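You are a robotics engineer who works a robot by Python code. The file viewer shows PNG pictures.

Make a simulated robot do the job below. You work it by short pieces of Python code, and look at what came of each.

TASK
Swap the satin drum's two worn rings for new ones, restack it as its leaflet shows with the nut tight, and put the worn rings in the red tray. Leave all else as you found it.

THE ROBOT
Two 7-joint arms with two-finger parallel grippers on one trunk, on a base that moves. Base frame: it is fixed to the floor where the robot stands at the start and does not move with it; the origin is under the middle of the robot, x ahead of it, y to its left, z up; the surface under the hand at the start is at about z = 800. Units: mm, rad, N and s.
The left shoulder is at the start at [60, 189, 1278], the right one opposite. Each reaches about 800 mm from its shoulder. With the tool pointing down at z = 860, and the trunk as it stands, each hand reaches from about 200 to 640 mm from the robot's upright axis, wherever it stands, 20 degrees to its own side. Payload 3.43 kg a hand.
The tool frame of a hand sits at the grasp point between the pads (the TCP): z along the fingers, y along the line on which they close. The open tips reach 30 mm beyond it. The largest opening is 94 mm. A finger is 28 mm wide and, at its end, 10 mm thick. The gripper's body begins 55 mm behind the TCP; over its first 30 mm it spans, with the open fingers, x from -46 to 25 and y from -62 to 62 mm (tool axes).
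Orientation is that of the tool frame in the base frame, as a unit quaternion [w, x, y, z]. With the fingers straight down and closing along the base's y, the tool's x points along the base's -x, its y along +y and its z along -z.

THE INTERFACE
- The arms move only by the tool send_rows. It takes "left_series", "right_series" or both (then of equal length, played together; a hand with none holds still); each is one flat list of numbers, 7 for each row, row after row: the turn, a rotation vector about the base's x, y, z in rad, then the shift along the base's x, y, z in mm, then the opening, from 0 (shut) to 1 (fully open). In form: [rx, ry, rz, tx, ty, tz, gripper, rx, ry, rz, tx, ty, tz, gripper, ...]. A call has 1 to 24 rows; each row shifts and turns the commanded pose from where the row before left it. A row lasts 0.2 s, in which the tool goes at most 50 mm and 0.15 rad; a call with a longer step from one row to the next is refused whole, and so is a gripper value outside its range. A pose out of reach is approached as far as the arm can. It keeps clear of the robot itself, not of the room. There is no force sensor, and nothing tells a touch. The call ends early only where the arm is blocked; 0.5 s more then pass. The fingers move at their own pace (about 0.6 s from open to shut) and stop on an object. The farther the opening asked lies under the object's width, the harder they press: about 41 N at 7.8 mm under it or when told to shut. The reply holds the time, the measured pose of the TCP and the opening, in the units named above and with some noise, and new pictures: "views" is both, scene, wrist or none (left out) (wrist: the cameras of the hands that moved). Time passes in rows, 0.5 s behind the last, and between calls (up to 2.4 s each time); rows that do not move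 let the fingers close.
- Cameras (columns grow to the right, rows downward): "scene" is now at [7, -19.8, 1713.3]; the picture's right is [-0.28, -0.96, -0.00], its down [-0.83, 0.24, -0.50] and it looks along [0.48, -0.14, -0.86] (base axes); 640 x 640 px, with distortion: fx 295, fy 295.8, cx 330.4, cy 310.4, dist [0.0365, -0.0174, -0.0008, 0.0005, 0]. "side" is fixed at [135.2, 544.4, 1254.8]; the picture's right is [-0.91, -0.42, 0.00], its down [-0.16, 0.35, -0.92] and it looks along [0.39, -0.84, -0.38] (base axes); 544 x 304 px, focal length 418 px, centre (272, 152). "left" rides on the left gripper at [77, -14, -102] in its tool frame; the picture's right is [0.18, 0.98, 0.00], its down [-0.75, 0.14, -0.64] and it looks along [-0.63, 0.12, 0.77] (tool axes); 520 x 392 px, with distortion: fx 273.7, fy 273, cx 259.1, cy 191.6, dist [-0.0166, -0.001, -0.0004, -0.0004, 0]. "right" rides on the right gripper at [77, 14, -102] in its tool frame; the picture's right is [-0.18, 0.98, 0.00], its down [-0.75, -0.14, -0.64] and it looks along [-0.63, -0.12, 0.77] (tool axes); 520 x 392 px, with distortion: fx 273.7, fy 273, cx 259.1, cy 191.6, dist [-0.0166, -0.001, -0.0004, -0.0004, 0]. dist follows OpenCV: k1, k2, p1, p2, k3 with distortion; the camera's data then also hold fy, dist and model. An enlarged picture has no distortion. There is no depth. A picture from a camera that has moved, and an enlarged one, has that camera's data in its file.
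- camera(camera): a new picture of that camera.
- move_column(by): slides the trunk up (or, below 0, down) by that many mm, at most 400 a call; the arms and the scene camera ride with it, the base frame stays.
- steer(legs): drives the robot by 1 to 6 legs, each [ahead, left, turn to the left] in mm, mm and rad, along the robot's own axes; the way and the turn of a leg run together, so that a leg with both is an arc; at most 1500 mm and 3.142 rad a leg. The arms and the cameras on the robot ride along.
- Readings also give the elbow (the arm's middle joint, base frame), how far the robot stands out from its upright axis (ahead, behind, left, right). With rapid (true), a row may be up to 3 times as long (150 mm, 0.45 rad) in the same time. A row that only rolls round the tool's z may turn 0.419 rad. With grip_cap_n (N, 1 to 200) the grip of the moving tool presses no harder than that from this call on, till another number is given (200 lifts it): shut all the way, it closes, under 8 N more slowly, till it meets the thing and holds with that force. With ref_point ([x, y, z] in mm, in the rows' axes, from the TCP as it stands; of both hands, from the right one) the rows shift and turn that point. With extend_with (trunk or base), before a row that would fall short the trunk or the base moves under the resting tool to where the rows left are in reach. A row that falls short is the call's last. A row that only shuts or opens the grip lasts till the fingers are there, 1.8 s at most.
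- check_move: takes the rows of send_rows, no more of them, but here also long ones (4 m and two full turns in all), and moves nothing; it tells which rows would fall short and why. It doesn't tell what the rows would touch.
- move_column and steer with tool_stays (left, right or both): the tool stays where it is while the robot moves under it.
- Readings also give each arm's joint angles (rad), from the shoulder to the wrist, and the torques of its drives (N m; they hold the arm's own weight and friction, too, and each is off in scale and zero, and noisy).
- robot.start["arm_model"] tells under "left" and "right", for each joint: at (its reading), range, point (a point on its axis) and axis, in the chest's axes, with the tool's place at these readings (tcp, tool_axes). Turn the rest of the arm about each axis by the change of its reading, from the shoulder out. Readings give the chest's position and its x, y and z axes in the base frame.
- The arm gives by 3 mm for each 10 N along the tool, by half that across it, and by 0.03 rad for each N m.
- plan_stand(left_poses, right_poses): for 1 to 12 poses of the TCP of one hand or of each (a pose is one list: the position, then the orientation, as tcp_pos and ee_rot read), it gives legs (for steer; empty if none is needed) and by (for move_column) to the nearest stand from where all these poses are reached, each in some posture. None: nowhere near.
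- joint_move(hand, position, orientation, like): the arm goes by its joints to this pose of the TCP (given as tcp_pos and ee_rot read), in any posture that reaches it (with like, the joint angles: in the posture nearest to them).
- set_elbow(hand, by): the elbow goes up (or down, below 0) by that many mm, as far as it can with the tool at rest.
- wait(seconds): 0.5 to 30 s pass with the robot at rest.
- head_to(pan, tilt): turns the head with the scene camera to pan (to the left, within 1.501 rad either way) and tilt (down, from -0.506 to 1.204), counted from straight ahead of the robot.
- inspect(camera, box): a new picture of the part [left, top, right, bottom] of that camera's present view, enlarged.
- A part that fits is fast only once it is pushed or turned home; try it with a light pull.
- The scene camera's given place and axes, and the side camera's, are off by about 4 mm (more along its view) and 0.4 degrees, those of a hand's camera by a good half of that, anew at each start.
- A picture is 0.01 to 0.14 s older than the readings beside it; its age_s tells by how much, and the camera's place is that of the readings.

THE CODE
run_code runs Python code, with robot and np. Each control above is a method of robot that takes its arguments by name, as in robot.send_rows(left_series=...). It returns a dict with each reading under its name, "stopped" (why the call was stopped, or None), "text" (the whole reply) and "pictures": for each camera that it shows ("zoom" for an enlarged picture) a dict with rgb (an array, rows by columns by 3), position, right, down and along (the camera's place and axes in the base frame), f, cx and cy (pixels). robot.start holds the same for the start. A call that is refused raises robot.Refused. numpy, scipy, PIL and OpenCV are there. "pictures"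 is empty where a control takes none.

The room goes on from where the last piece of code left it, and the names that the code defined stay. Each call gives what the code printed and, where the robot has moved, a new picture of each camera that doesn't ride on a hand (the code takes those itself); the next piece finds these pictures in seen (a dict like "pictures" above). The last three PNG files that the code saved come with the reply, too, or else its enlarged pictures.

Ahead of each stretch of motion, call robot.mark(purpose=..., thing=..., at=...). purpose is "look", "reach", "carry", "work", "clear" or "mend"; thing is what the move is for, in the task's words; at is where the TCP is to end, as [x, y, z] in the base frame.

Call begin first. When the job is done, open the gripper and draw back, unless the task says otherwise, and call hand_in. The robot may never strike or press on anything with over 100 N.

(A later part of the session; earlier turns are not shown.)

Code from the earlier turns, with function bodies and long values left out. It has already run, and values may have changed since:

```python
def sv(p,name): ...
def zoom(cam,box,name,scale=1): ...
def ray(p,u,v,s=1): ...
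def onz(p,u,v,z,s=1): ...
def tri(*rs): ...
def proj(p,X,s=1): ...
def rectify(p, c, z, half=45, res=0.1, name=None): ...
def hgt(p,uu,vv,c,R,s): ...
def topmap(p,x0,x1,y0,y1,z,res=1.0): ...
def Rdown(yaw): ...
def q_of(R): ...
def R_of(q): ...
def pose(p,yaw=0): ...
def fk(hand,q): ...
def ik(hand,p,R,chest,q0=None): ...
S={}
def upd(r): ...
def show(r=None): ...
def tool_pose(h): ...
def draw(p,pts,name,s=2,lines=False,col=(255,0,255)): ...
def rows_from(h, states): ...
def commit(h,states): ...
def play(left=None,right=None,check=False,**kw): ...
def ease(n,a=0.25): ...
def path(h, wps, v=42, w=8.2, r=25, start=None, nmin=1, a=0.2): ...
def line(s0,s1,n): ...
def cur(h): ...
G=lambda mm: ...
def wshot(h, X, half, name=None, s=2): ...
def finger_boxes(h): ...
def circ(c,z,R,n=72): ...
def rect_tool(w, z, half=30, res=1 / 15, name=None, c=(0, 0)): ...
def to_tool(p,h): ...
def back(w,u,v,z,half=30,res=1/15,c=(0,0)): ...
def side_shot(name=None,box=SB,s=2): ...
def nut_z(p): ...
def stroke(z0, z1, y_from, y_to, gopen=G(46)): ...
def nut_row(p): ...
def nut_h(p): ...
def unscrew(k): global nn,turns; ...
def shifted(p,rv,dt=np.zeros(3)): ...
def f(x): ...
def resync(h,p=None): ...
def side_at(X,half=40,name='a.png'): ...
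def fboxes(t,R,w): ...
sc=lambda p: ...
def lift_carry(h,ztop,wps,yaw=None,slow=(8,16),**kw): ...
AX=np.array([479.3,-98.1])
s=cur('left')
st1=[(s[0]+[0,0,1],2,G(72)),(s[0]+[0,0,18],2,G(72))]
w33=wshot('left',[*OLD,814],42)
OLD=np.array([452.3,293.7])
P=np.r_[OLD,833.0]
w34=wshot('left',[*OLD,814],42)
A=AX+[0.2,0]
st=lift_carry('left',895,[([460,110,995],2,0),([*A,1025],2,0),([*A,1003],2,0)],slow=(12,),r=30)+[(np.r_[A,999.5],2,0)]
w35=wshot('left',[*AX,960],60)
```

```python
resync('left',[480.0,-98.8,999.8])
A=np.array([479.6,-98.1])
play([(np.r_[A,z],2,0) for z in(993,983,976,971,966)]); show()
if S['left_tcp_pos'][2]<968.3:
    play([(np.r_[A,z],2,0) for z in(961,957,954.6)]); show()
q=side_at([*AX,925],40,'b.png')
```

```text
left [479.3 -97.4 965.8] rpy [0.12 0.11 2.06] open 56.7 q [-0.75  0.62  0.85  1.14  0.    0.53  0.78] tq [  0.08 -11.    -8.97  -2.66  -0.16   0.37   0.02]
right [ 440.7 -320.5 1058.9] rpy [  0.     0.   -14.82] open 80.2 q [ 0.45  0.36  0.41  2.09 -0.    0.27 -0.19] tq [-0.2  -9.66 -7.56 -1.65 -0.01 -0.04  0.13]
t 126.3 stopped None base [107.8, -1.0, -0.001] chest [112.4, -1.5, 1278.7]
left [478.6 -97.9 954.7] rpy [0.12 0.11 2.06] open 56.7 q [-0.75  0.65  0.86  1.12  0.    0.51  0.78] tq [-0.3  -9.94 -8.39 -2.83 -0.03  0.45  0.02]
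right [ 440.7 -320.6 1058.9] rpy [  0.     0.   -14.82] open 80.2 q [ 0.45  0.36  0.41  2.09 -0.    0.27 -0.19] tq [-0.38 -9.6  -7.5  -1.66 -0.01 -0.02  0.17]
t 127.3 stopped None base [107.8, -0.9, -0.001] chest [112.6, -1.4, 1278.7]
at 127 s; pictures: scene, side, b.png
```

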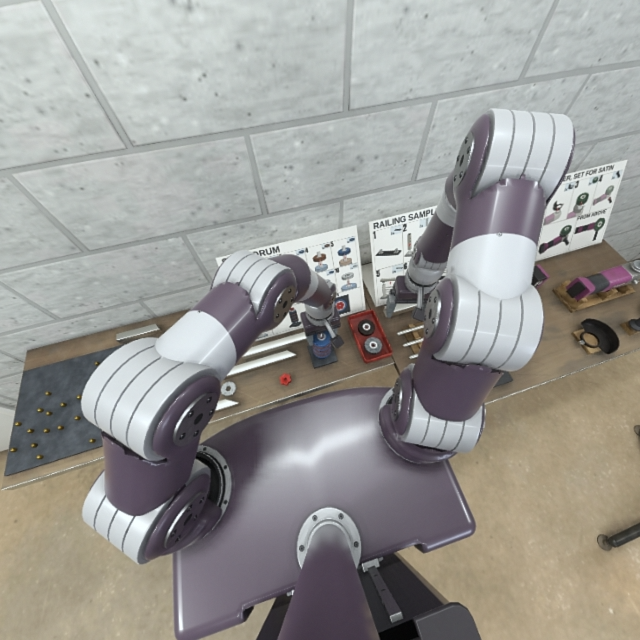

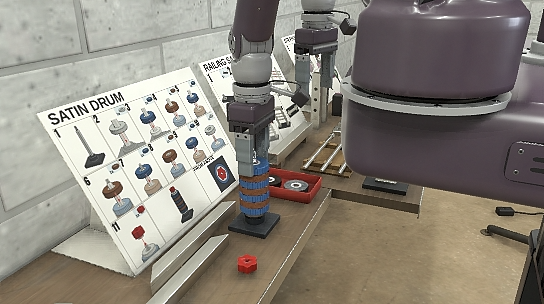

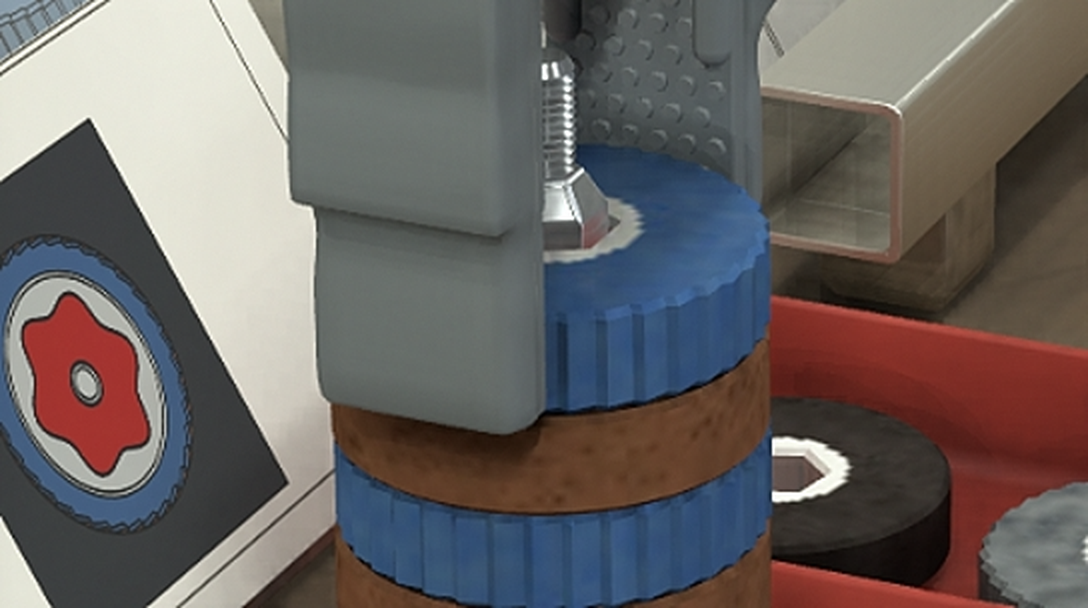

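```python
robot.mark(purpose='clear',thing='top blue ring',at=[*A,972.6])
s=cur('left'); play([(s[0]+[0,0,1],2,G(72)),(s[0]+[0,0,18],2,G(72))])
WSH=np.array([448.3,207.])
robot.mark(purpose='reach',thing='washer',at=[*WSH,850])
play(path('left',[([*A,1022],2,G(68)),([458,60,985],2,G(62)),([*WSH,895],2,G(60)),([*WSH,850],2,G(60))],r=30)); show()
w36=wshot('left',[*WSH,808],36); rect_tool(w36,S['left_tcp_pos'][2]-808,half=32,name='a.png')
q=side_at([*AX,905],65,'c.png')
```

```text
left [446.1 207.6 849. ] rpy [0.12 0.11 2.06] open 59.7 q [ 0.07  0.58  1.33  1.17  0.    0.06 -0.04] tq [-0.02 -8.08 -6.4  -1.02 -0.01  0.05 -0.09]
right [ 440.7 -319.7 1059.1] rpy [  0.     0.   -14.82] open 80.2 q [ 0.45  0.41  0.32  2.15 -0.    0.27 -0.19] tq [-0.02 -9.96 -7.42 -1.54  0.   -0.04  0.12]
t 131.5 stopped None base [107.8, -1.0, -0.001] chest [112.3, -1.0, 1276.4]
at 132 s; pictures: scene, side, a.png, c.png
```

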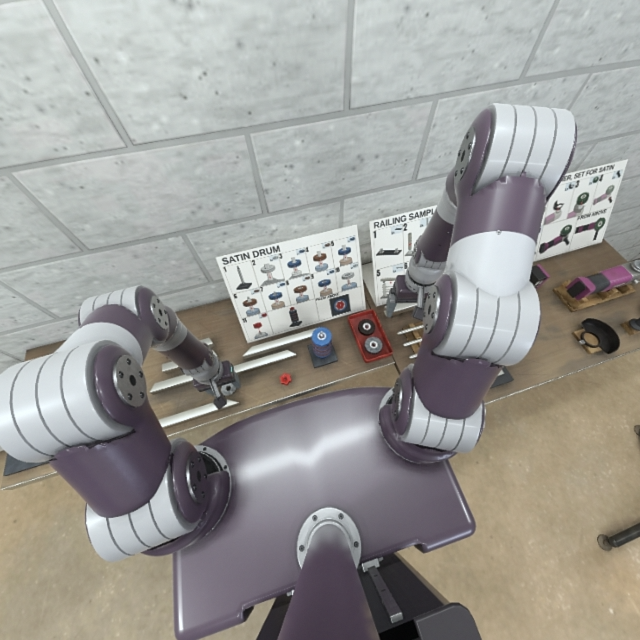

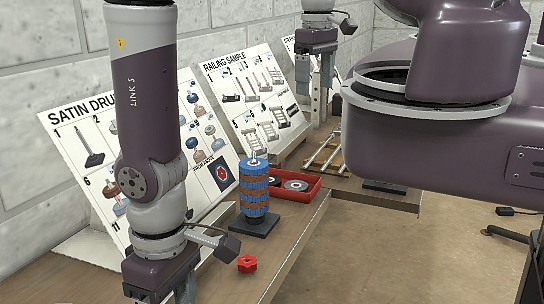

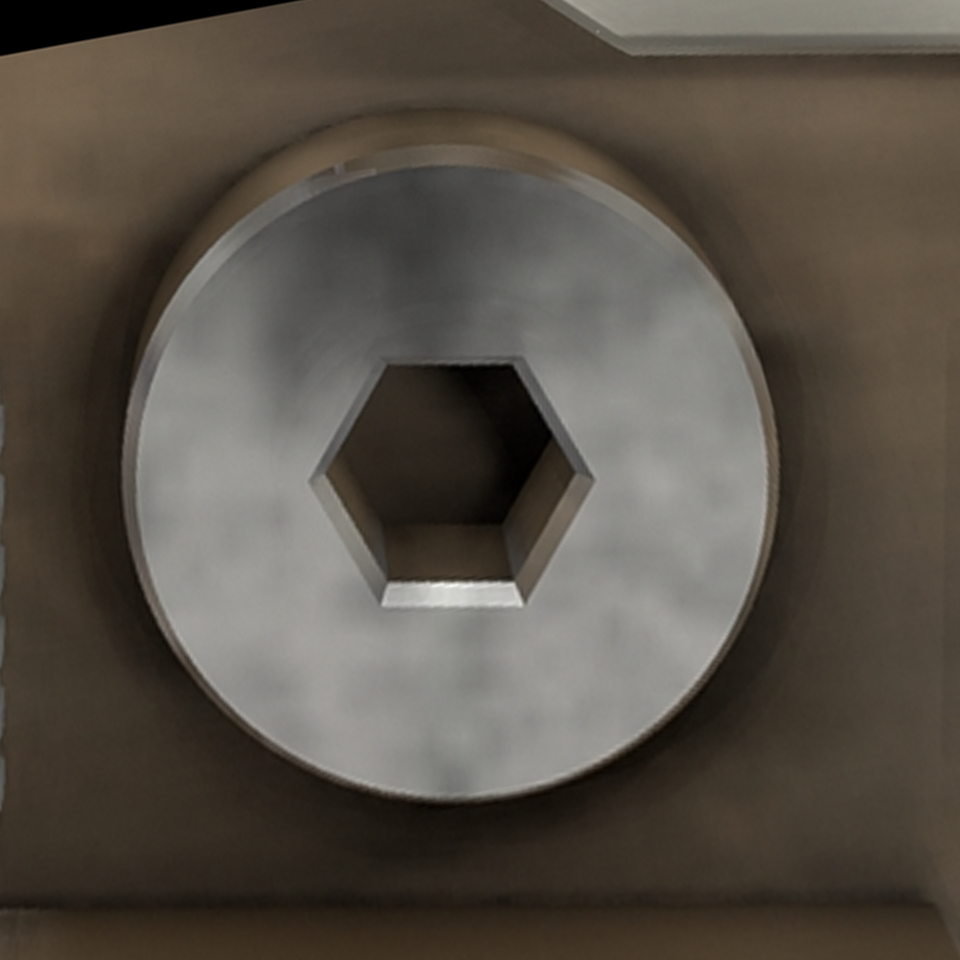

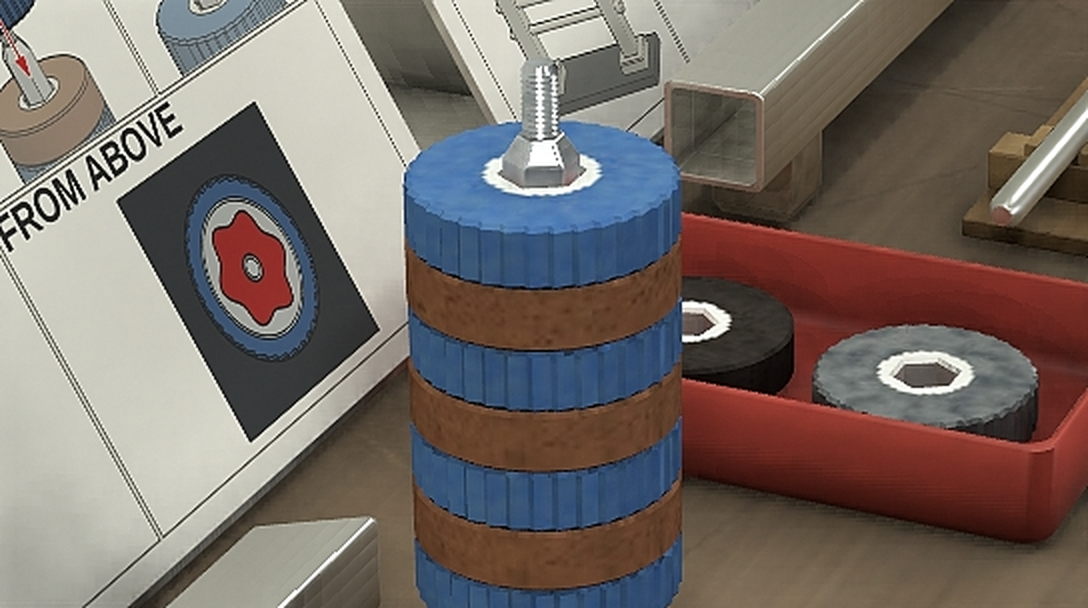

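```python
resync('left',[446.8,207.4,849.3])
WSH=np.array([446.4,205.8]); P=np.r_[WSH,831.8]
robot.mark(purpose='reach',thing='washer',at=list(P))
play([(P+[0,0,7],2,G(57)),(P,2,G(54)),(P,2,G(54)),(P,2,0)]); show()
w37=wshot('left',[*WSH,808],36); rect_tool(w37,24,half=32,name='a.png')
```

```text
left [445.3 205.7 830.9] rpy [0.23 0.22 2.06] open 43.0 q [ 0.06  0.65  1.36  1.07 -0.02  0.06 -0.01] tq [ 0.13 -8.13 -5.84 -1.17 -0.11  0.16 -0.05]
right [ 440.5 -319.8 1059.2] rpy [  0.     0.   -14.82] open 80.2 q [ 0.45  0.41  0.31  2.15  0.    0.26 -0.19] tq [-0.22 -9.94 -7.42 -1.66  0.   -0.03  0.13]
t 133.5 stopped None base [107.8, -1.0, -0.001] chest [112.3, -1.1, 1276.1]
at 134 s; pictures: scene, side, a.png
```

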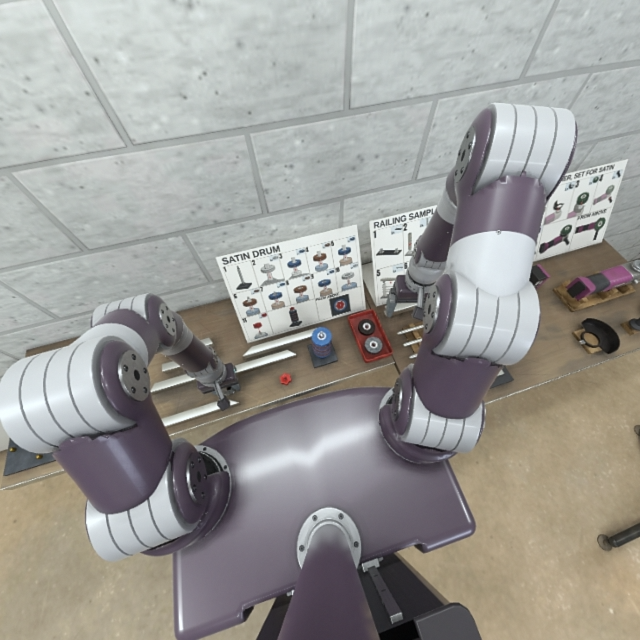

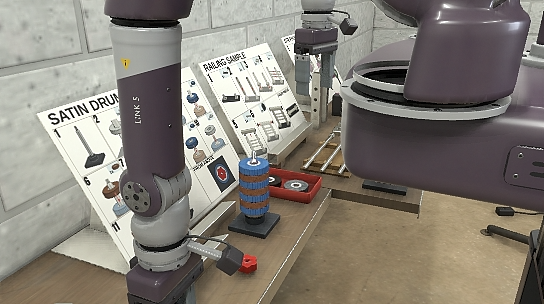

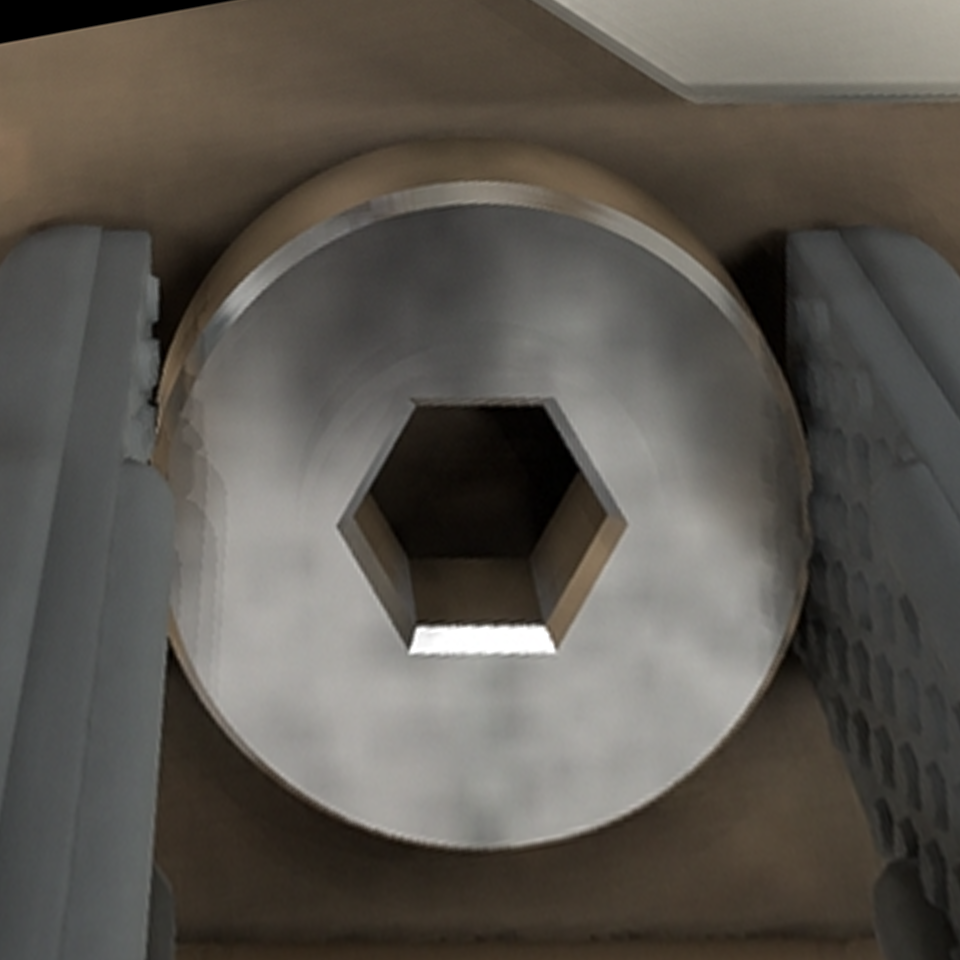

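```python
resync('left',[446.8,206.0,831.5])
A=AX+[-2.0,0]
robot.mark(purpose='carry',thing='washer',at=[*A,967])
st=lift_carry('left',895,[([456,80,995],2,0),([*A,1022],2,0),([*A,1000],2,0)],slow=(12,),r=30)+[(np.r_[A,996.5],2,0)]
play(st); show()
q=side_at([*AX,962],35,'c.png')
w38=wshot('left',[*AX,955],50); rect_tool(w38,S['left_tcp_pos'][2]-936.8,half=45,res=0.1,name='a.png')
```

```text
left [477.7 -98.8 992.9] rpy [0.23 0.22 2.06] open 43.0 q [-0.75  0.48  0.99  1.06  0.    0.62  0.78] tq [ -0.02 -10.35 -10.23  -4.16  -0.1    0.1   -0.02]
right [ 440.6 -320.3 1059. ] rpy [  0.     0.   -14.82] open 80.2 q [ 0.45  0.42  0.31  2.15 -0.    0.26 -0.19] tq [-0.09 -9.82 -7.3  -1.59 -0.02 -0.04  0.11]
t 137.2 stopped None base [107.8, -1.0, -0.001] chest [111.4, -2.4, 1276.9]
at 137 s; pictures: scene, side, c.png, a.png
```

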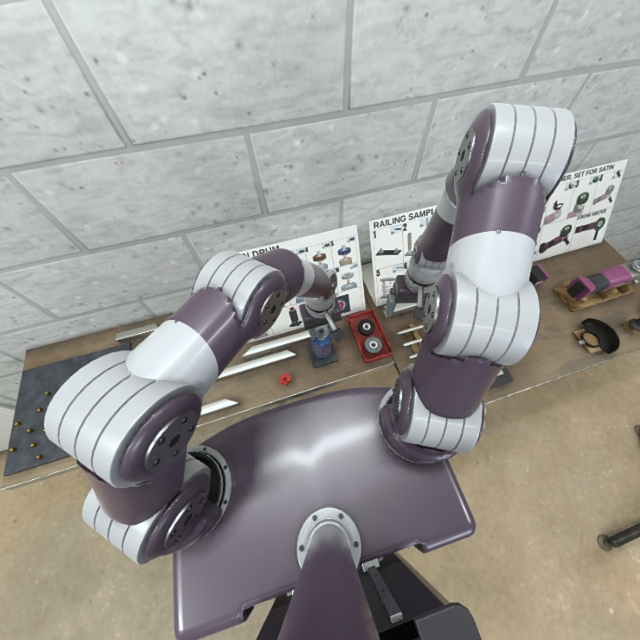

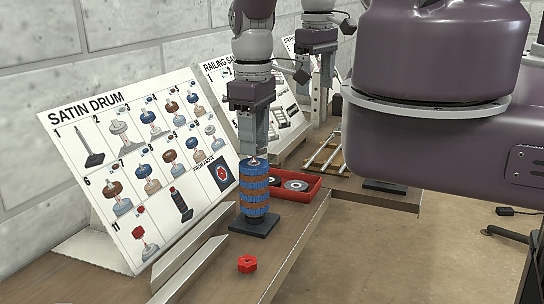

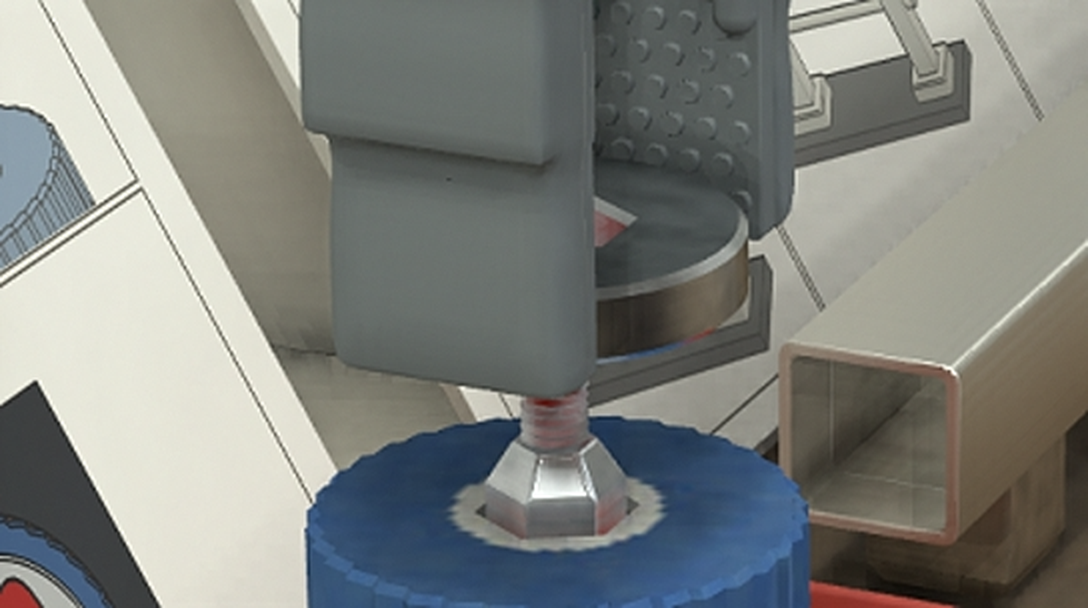

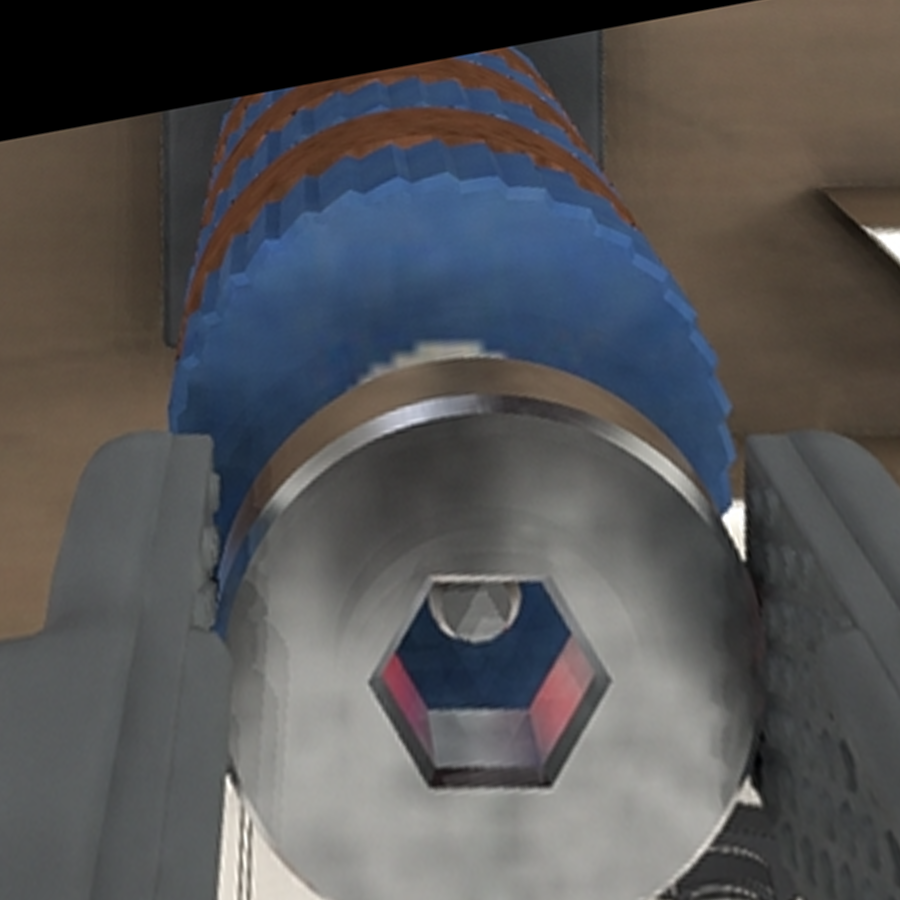

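```python
resync('left',[477.5,-98.2,993.7])
A=np.array([477.3,-98.1])
play([(np.r_[A,z],2,0) for z in(987,978,972,968.5,966.2)]); show()
q=side_at([*AX,945],35,'c.png')
w39=wshot('left',[*AX,945],36); rect_tool(w39,22.3,half=32,name='a.png')
```

```text
left [477.9 -97.4 969.4] rpy [0.23 0.22 2.06] open 43.0 q [-0.75  0.55  0.99  1.02  0.    0.58  0.78] tq [  0.35 -11.11 -10.08  -3.81  -0.08   0.    -0.05]
right [ 440.7 -320.4 1058.9] rpy [  0.     0.   -14.82] open 80.2 q [ 0.45  0.42  0.31  2.15 -0.    0.26 -0.19] tq [-0.22 -9.77 -7.34 -1.76 -0.02 -0.01  0.11]
t 138.5 stopped None base [107.8, -1.0, -0.001] chest [111.5, -2.5, 1276.9]
at 139 s; pictures: scene, side, c.png, a.png
```

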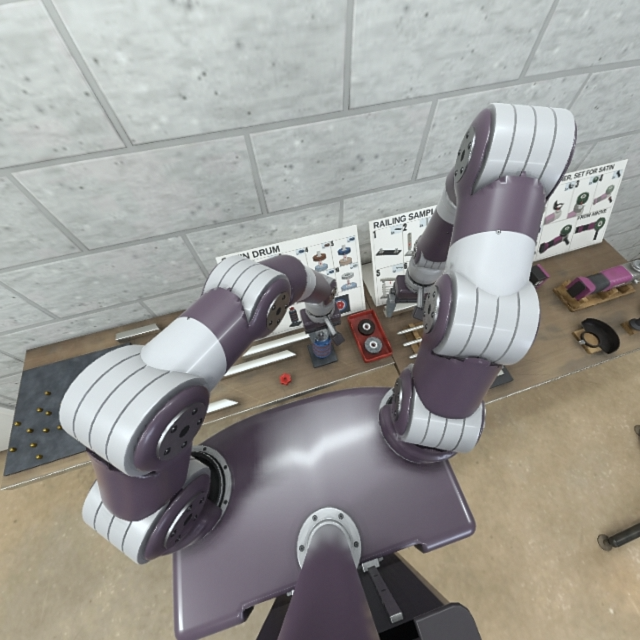

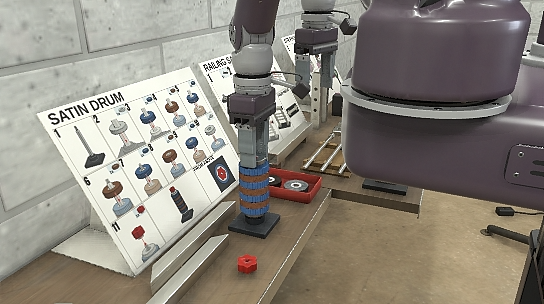

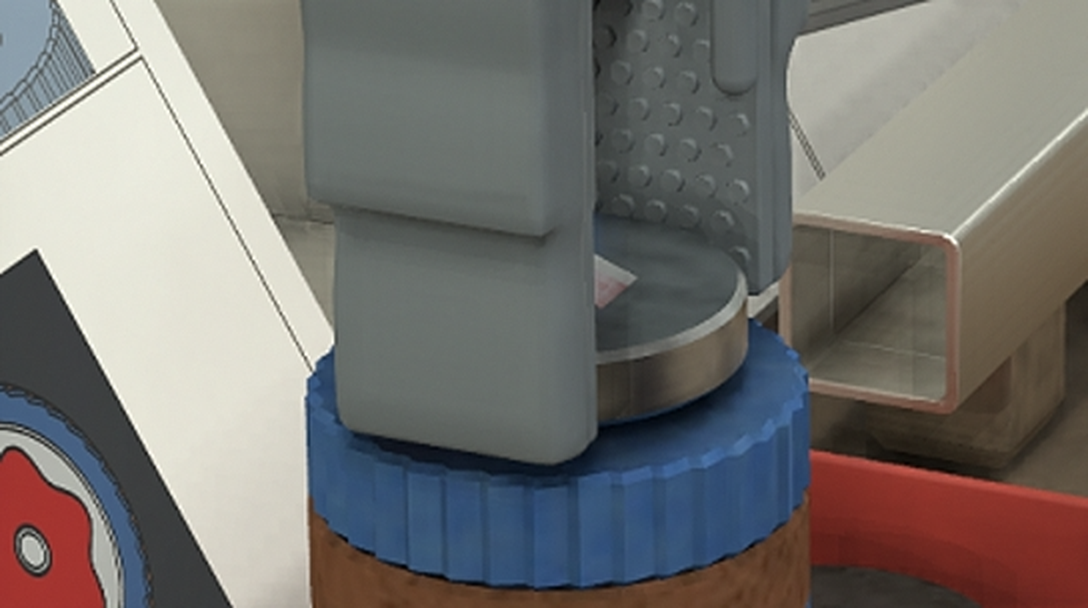

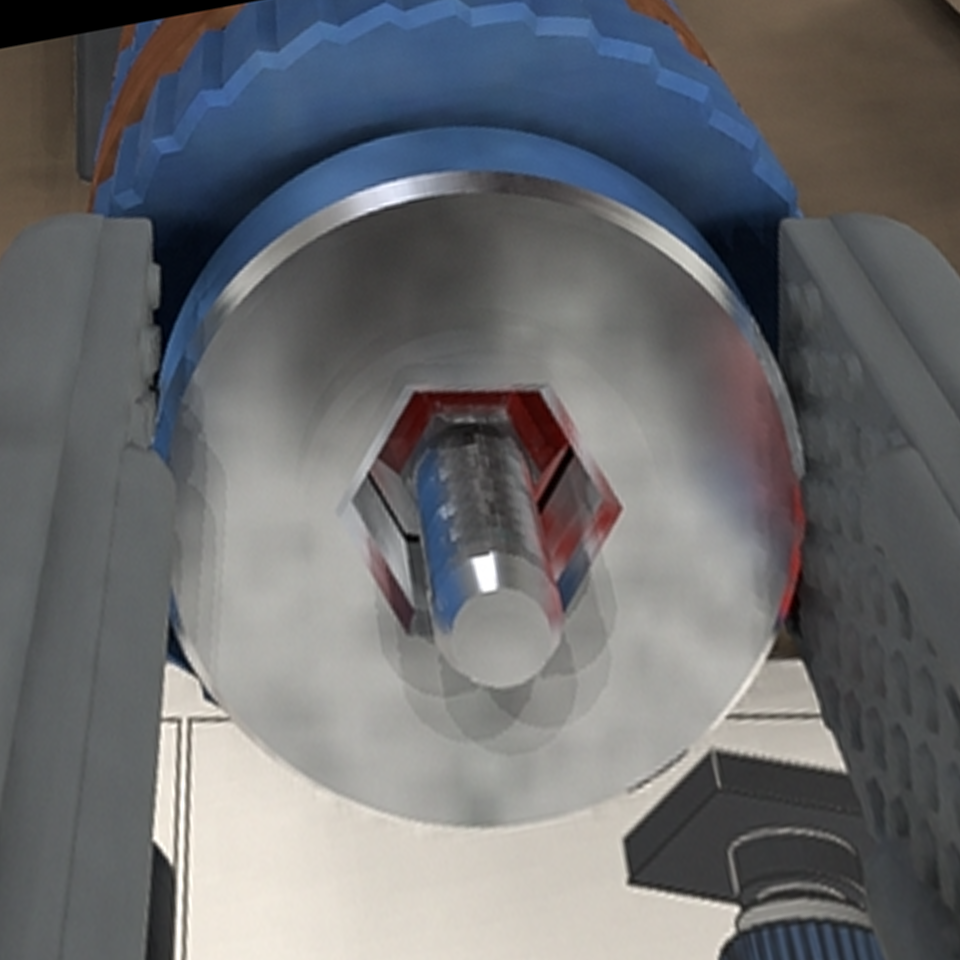

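```python
resync('left',[477.5,-97.8,969.6])
play([(np.r_[A,z],2,0) for z in(967.3,965.8)]); show()
q=side_at([*AX,945],35,'c.png')
```

```text
left [476.9 -98.9 967.8] rpy [0.23 0.22 2.06] open 43.0 q [-0.75  0.56  0.99  1.02  0.    0.57  0.79] tq [-0.35 -8.59 -8.24 -2.93 -0.09  0.31  0.01]
right [ 440.5 -320.4 1059.1] rpy [  0.     0.   -14.82] open 80.2 q [ 0.45  0.42  0.31  2.15 -0.    0.26 -0.19] tq [-0.12 -9.42 -7.28 -1.61  0.   -0.1   0.09]
t 139.2 stopped None base [107.8, -1.0, -0.001] chest [111.3, -2.5, 1277.0]
at 139 s; pictures: scene, side, c.png
```

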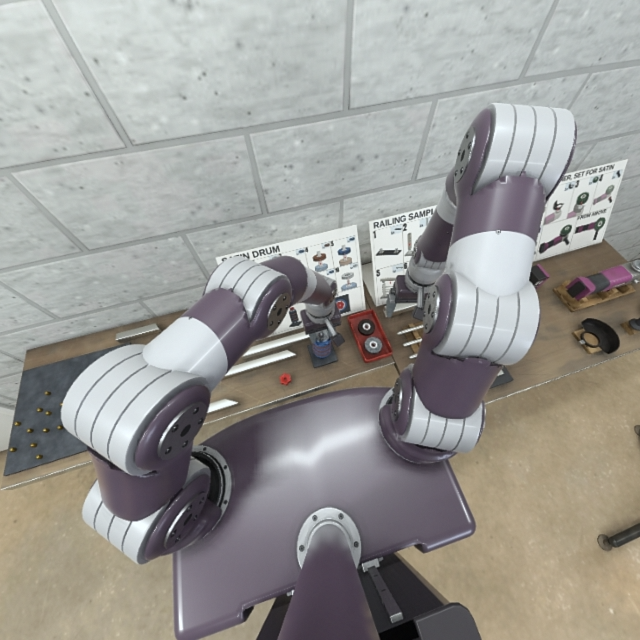

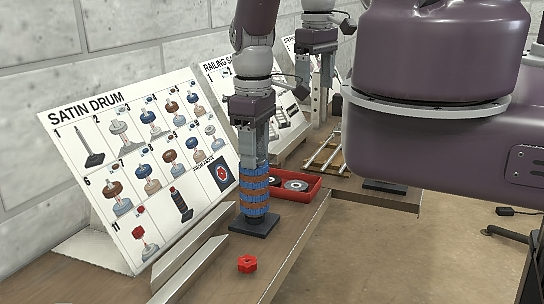

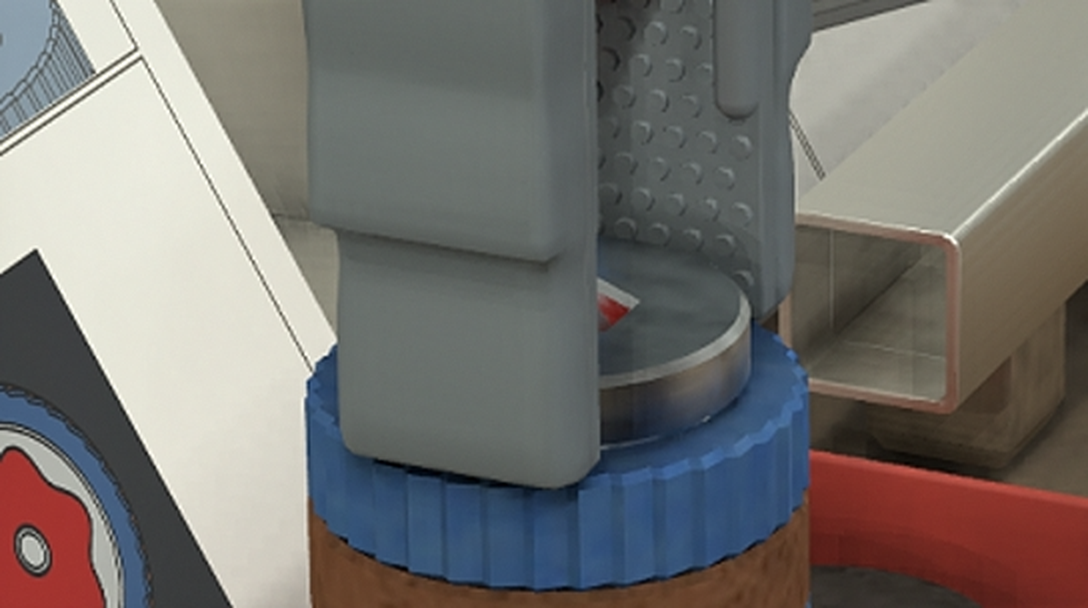

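```python
robot.mark(purpose='clear',thing='washer',at=[*A,985])
s=cur('left'); play([(s[0]+[0,0,2.5],2,G(56)),(s[0]+[0,0,19],2,G(56))])
NUT=np.array([426,35.])
robot.mark(purpose='reach',thing='nut',at=[*NUT,863])
play(path('left',[([*A,1020],8,G(56)),([437,10,985],40,G(54)),([*NUT,910],58,G(52)),([*NUT,863],60,G(52))],r=28)); show()
w40=wshot('left',[*NUT,822],34); rect_tool(w40,S['left_tcp_pos'][2]-822.5,name='a.png')
```

```text
left [424.9  34.4 863.5] rpy [ 0.2  -0.11 59.75] open 51.5 q [-0.55  0.53  1.33  1.12 -0.01  0.15  1.59] tq [ 0.08 -8.81 -6.87 -1.46 -0.12  0.02 -0.04]
right [ 440.4 -320.4 1059.1] rpy [  0.     0.   -14.82] open 80.2 q [ 0.45  0.42  0.28  2.17 -0.    0.27 -0.19] tq [-0.28 -9.48 -7.36 -1.85 -0.04  0.02  0.15]
t 142.8 stopped None base [107.8, -1.0, -0.001] chest [111.8, -1.4, 1273.7]
at 143 s; pictures: scene, side, a.png
```

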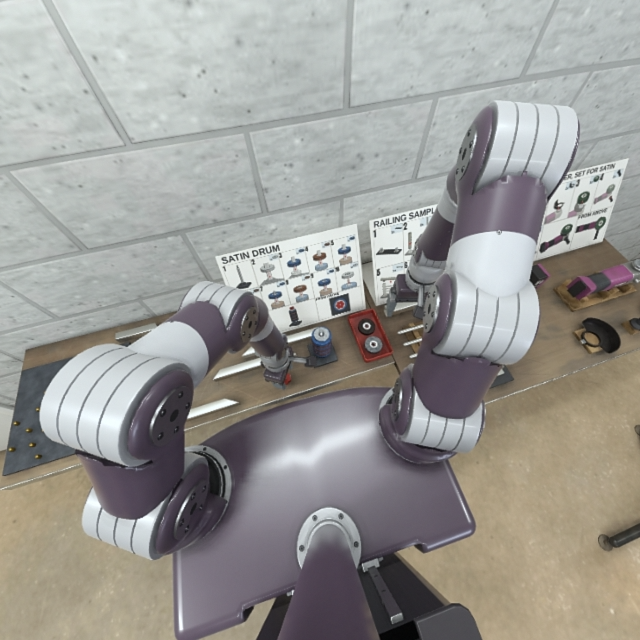

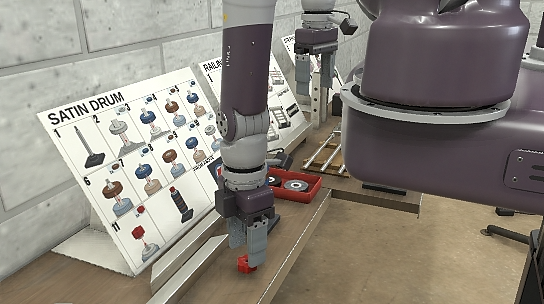

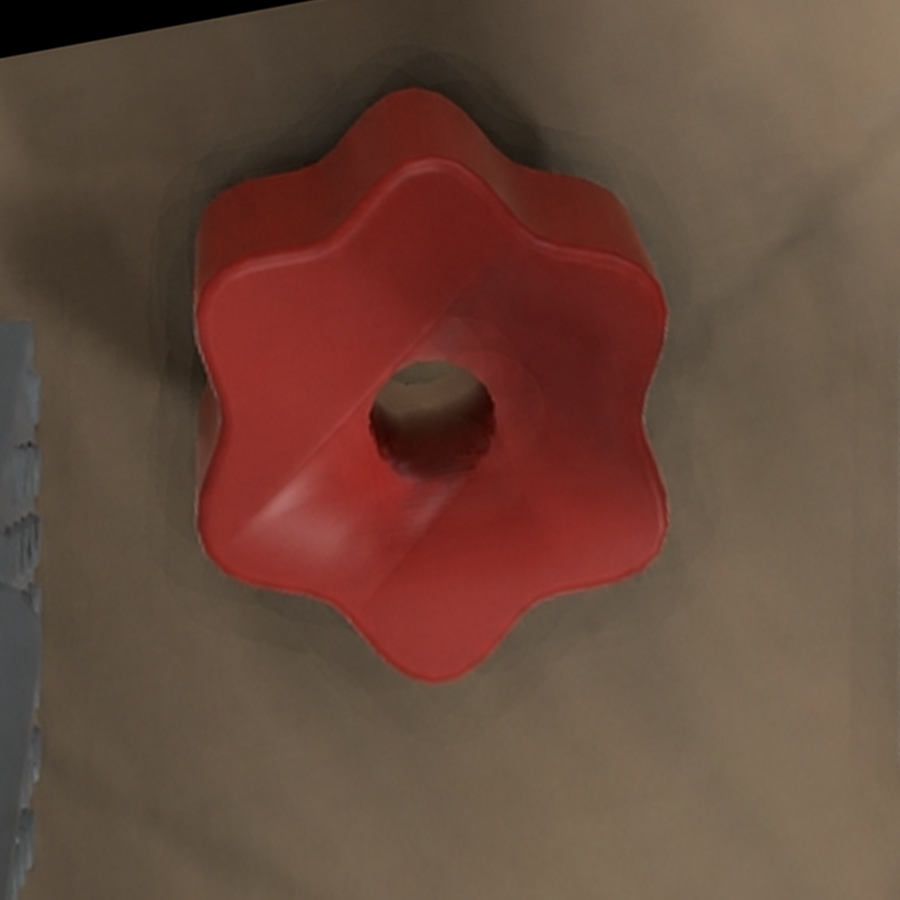

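```python
resync('left',[425.2,34.5,863.3])
NUT=np.array([425.3,33.2]); P=np.r_[NUT,835.0]
robot.mark(purpose='reach',thing='nut',at=list(P))
play([(P+[0,0,14],60,G(48)),(P+[0,0,2],60,G(44)),(P,60,G(44)),(P,60,0)]); show()
w41=wshot('left',[*NUT,820],34); rect_tool(w41,13.8,name='a.png')
```

```text
left [425.2  34.6 833.3] rpy [-0.11 -0.2  60.1 ] open 29.4 q [-0.55  0.66  1.32  1.04 -0.03  0.12  1.63] tq [-0.21 -9.03 -6.31 -1.33 -0.16  0.04  0.01]
right [ 440.7 -320.4 1059. ] rpy [  0.     0.   -14.82] open 80.2 q [ 0.45  0.42  0.28  2.17 -0.    0.27 -0.19] tq [ -0.1  -10.02  -7.21  -1.48   0.01  -0.04   0.14]
t 144.3 stopped None base [107.8, -1.0, -0.001] chest [112.0, -1.4, 1273.7]
at 144 s; pictures: scene, side, a.png
```

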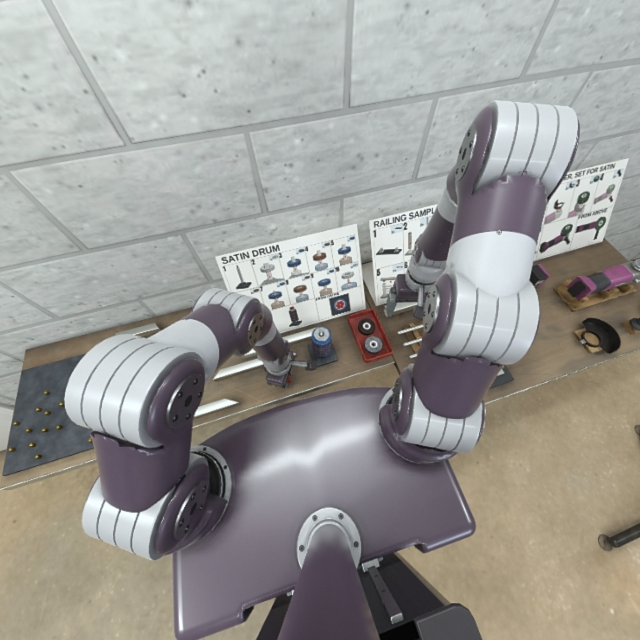

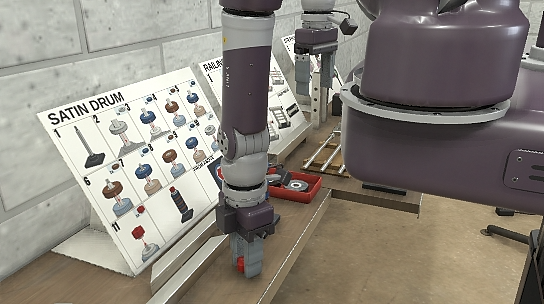

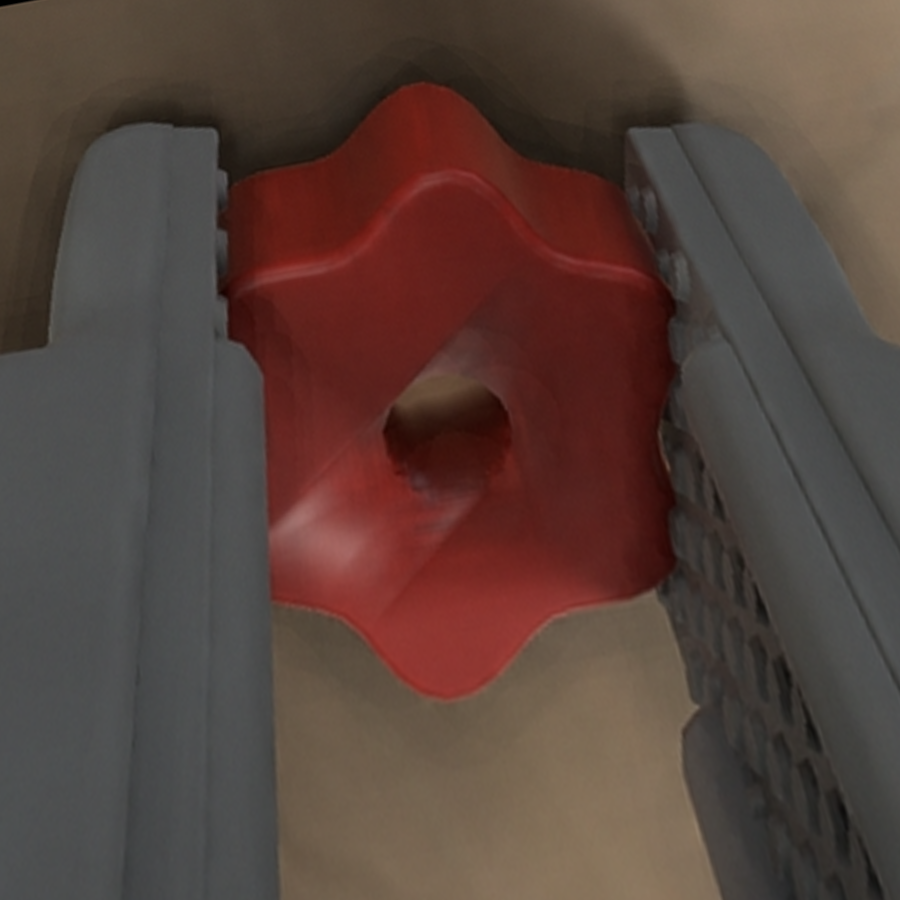

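```python
resync('left',[425.3,33.8,834.2])
A=AX-0.6*np.array([0.53,-0.85])
robot.mark(purpose='carry',thing='nut',at=[*A,1001])
s=cur('left'); st=[(s[0]+[0,0,12],60,0)]
st+=path('left',[([*NUT,915],66,0),([440,0,1000],90,0),([*A,1028],119,0),([*A,1008],122,0)],start=st[-1],r=25)+[(np.r_[A,1003],122,0),(np.r_[A,1002],122,0)]
play(st); show()
q=side_at([*AX,965],30,'c.png')
w42=wshot('left',[*AX,960],48); rect_tool(w42,S['left_tcp_pos'][2]-944.8,half=40,res=0.08,name='a.png')
zoom('scene',[305,315,340,350],'b.png',1.5)
```

```text
left [ 479.3  -97.9 1003.8] rpy [ -0.06   0.1  121.95] open 29.4 q [-0.75  0.45  0.98  1.08  0.    0.63  2.88] tq [ -0.11 -10.61 -10.29  -4.23  -0.13   0.01  -0.05]
right [ 440.5 -320.5 1059. ] rpy [  0.     0.   -14.82] open 80.2 q [ 0.45  0.42  0.28  2.17 -0.    0.27 -0.19] tq [-0.14 -9.44 -7.36 -1.82  0.02  0.    0.09]
t 147.2 stopped None base [107.8, -1.0, -0.001] chest [111.9, -1.9, 1273.7]
at 147 s; pictures: scene, side, c.png, a.png, b.png
```

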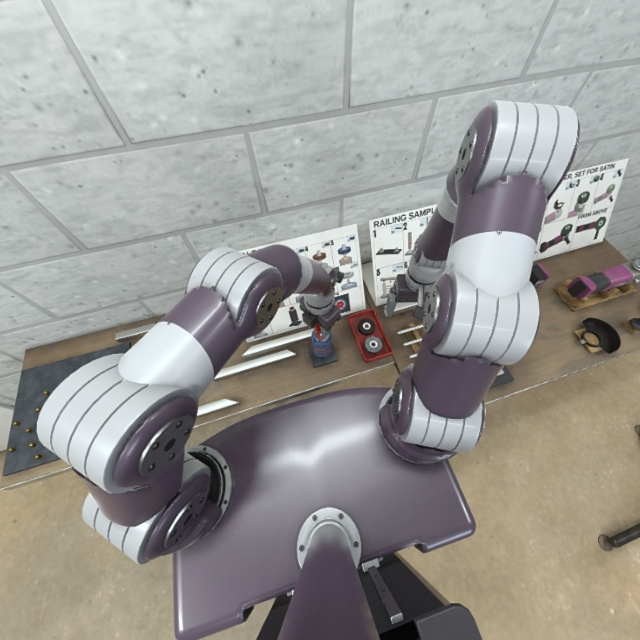

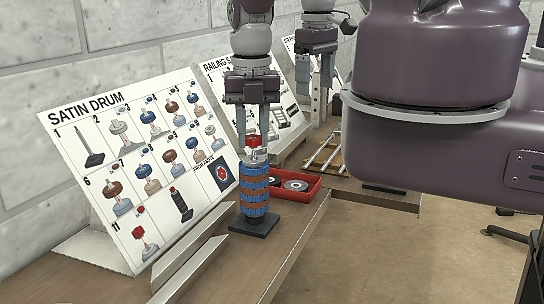

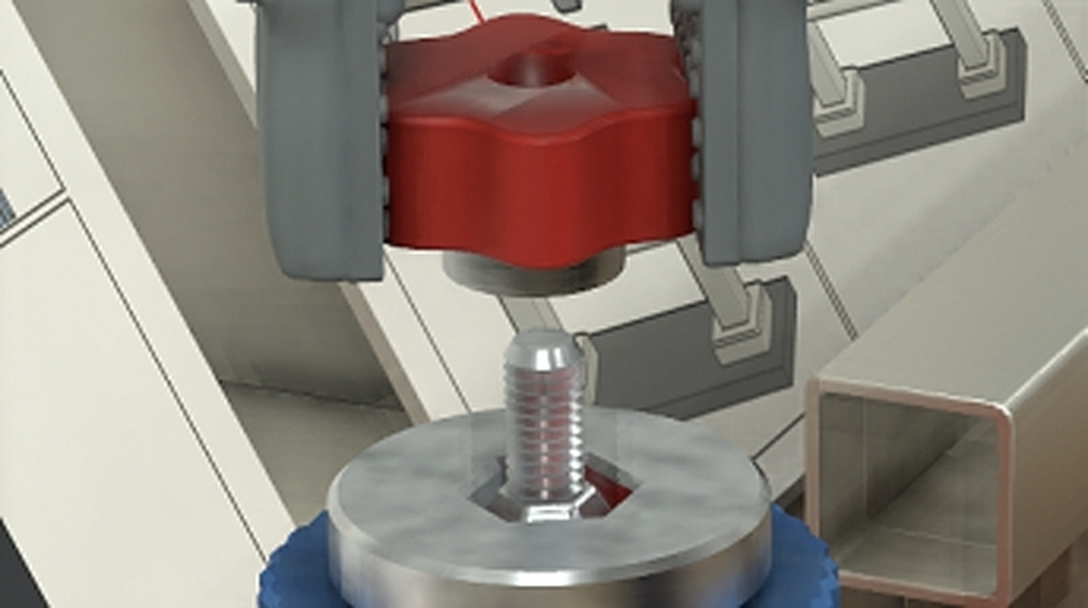

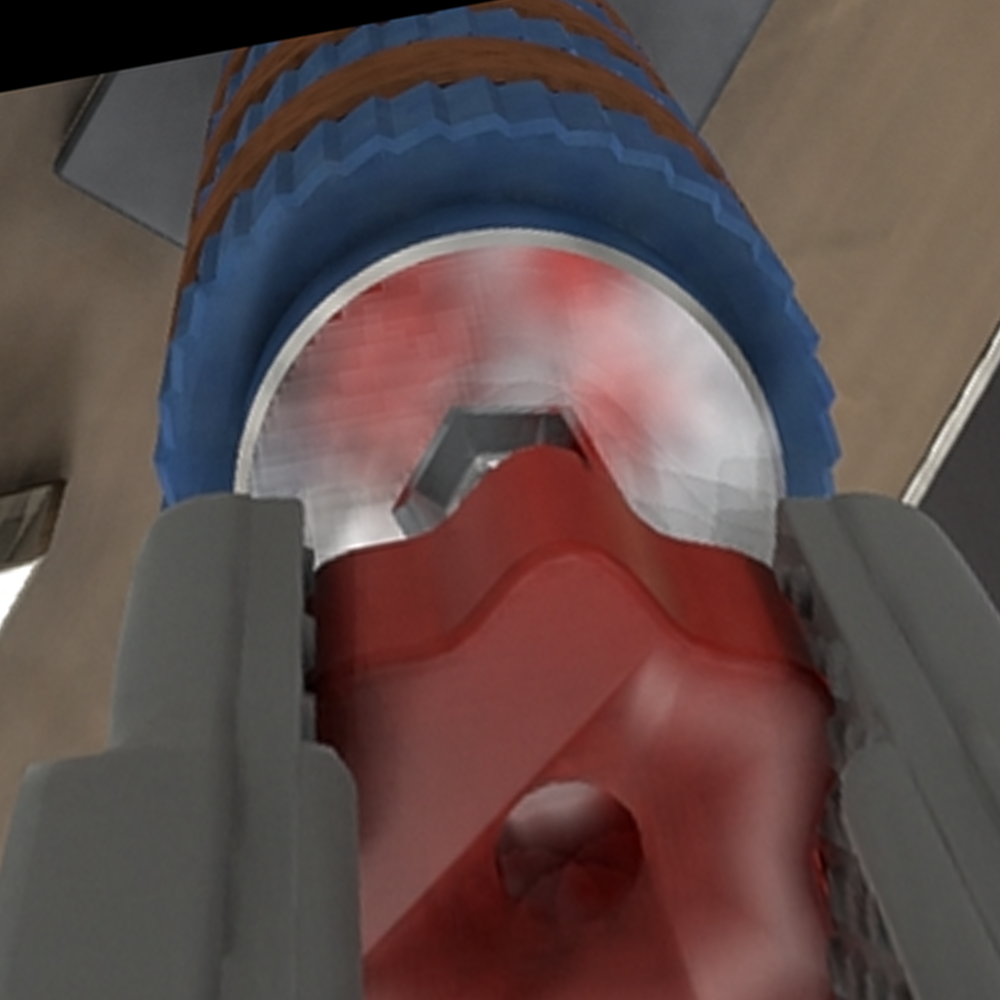

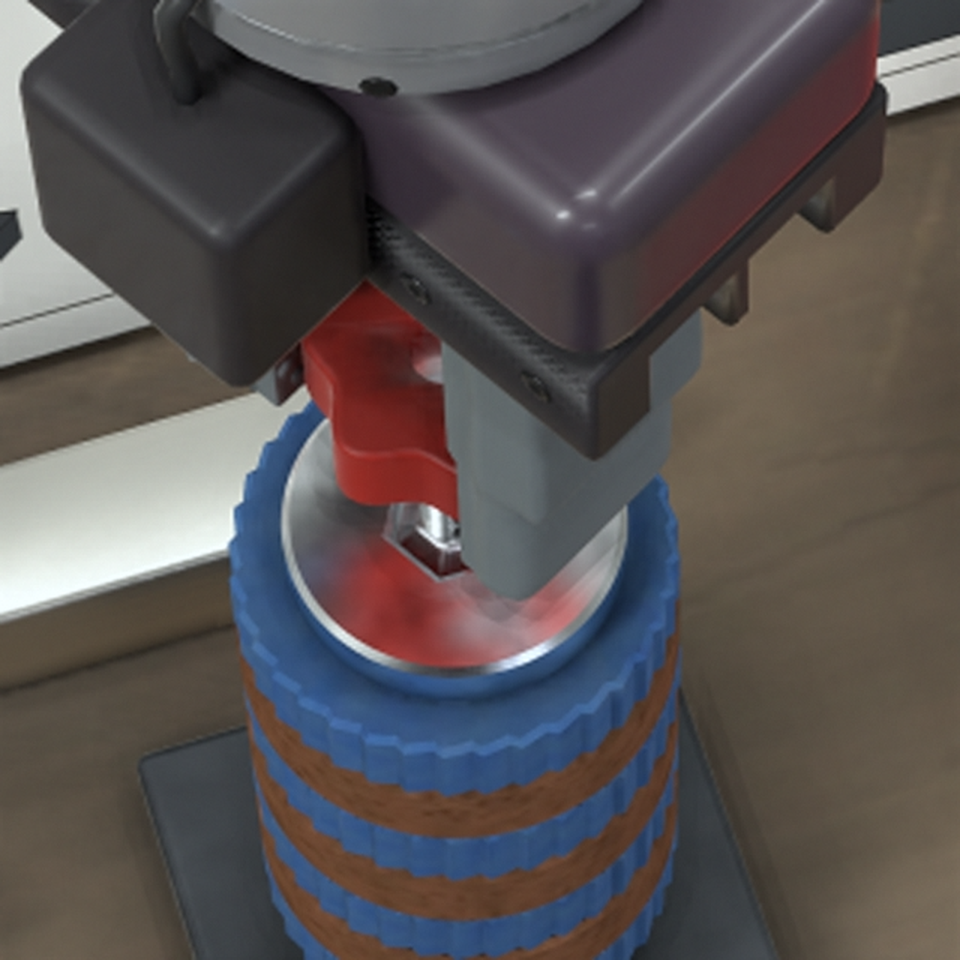

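```python
resync('left',[479.3,-97.9,1003.8])
A=np.array([478.3,-97.2])
robot.mark(purpose='carry',thing='nut',at=[*A,985.5])
play([(np.r_[A,z],122,0) for z in(1000,997)]); show()
q=side_at([*AX,965],30,'c.png')
w43=wshot('left',[*AX,960],48); rect_tool(w43,52.4,half=40,res=0.08,name='a.png')
```

```text
left [478.5 -98.6 994.7] rpy [  0.     0.   121.95] open 29.4 q [-0.75  0.46  0.98  1.07  0.    0.62  2.88] tq [  0.07 -10.93  -9.95  -3.84  -0.04   0.04  -0.03]
right [ 440.7 -320.6 1058.9] rpy [  0.     0.   -14.82] open 80.2 q [ 0.45  0.42  0.28  2.17 -0.    0.27 -0.19] tq [ -0.29 -10.08  -7.31  -1.55  -0.01  -0.04   0.13]
t 147.8 stopped None base [107.8, -1.0, -0.001] chest [112.1, -1.9, 1273.7]
at 148 s; pictures: scene, side, c.png, a.png
```

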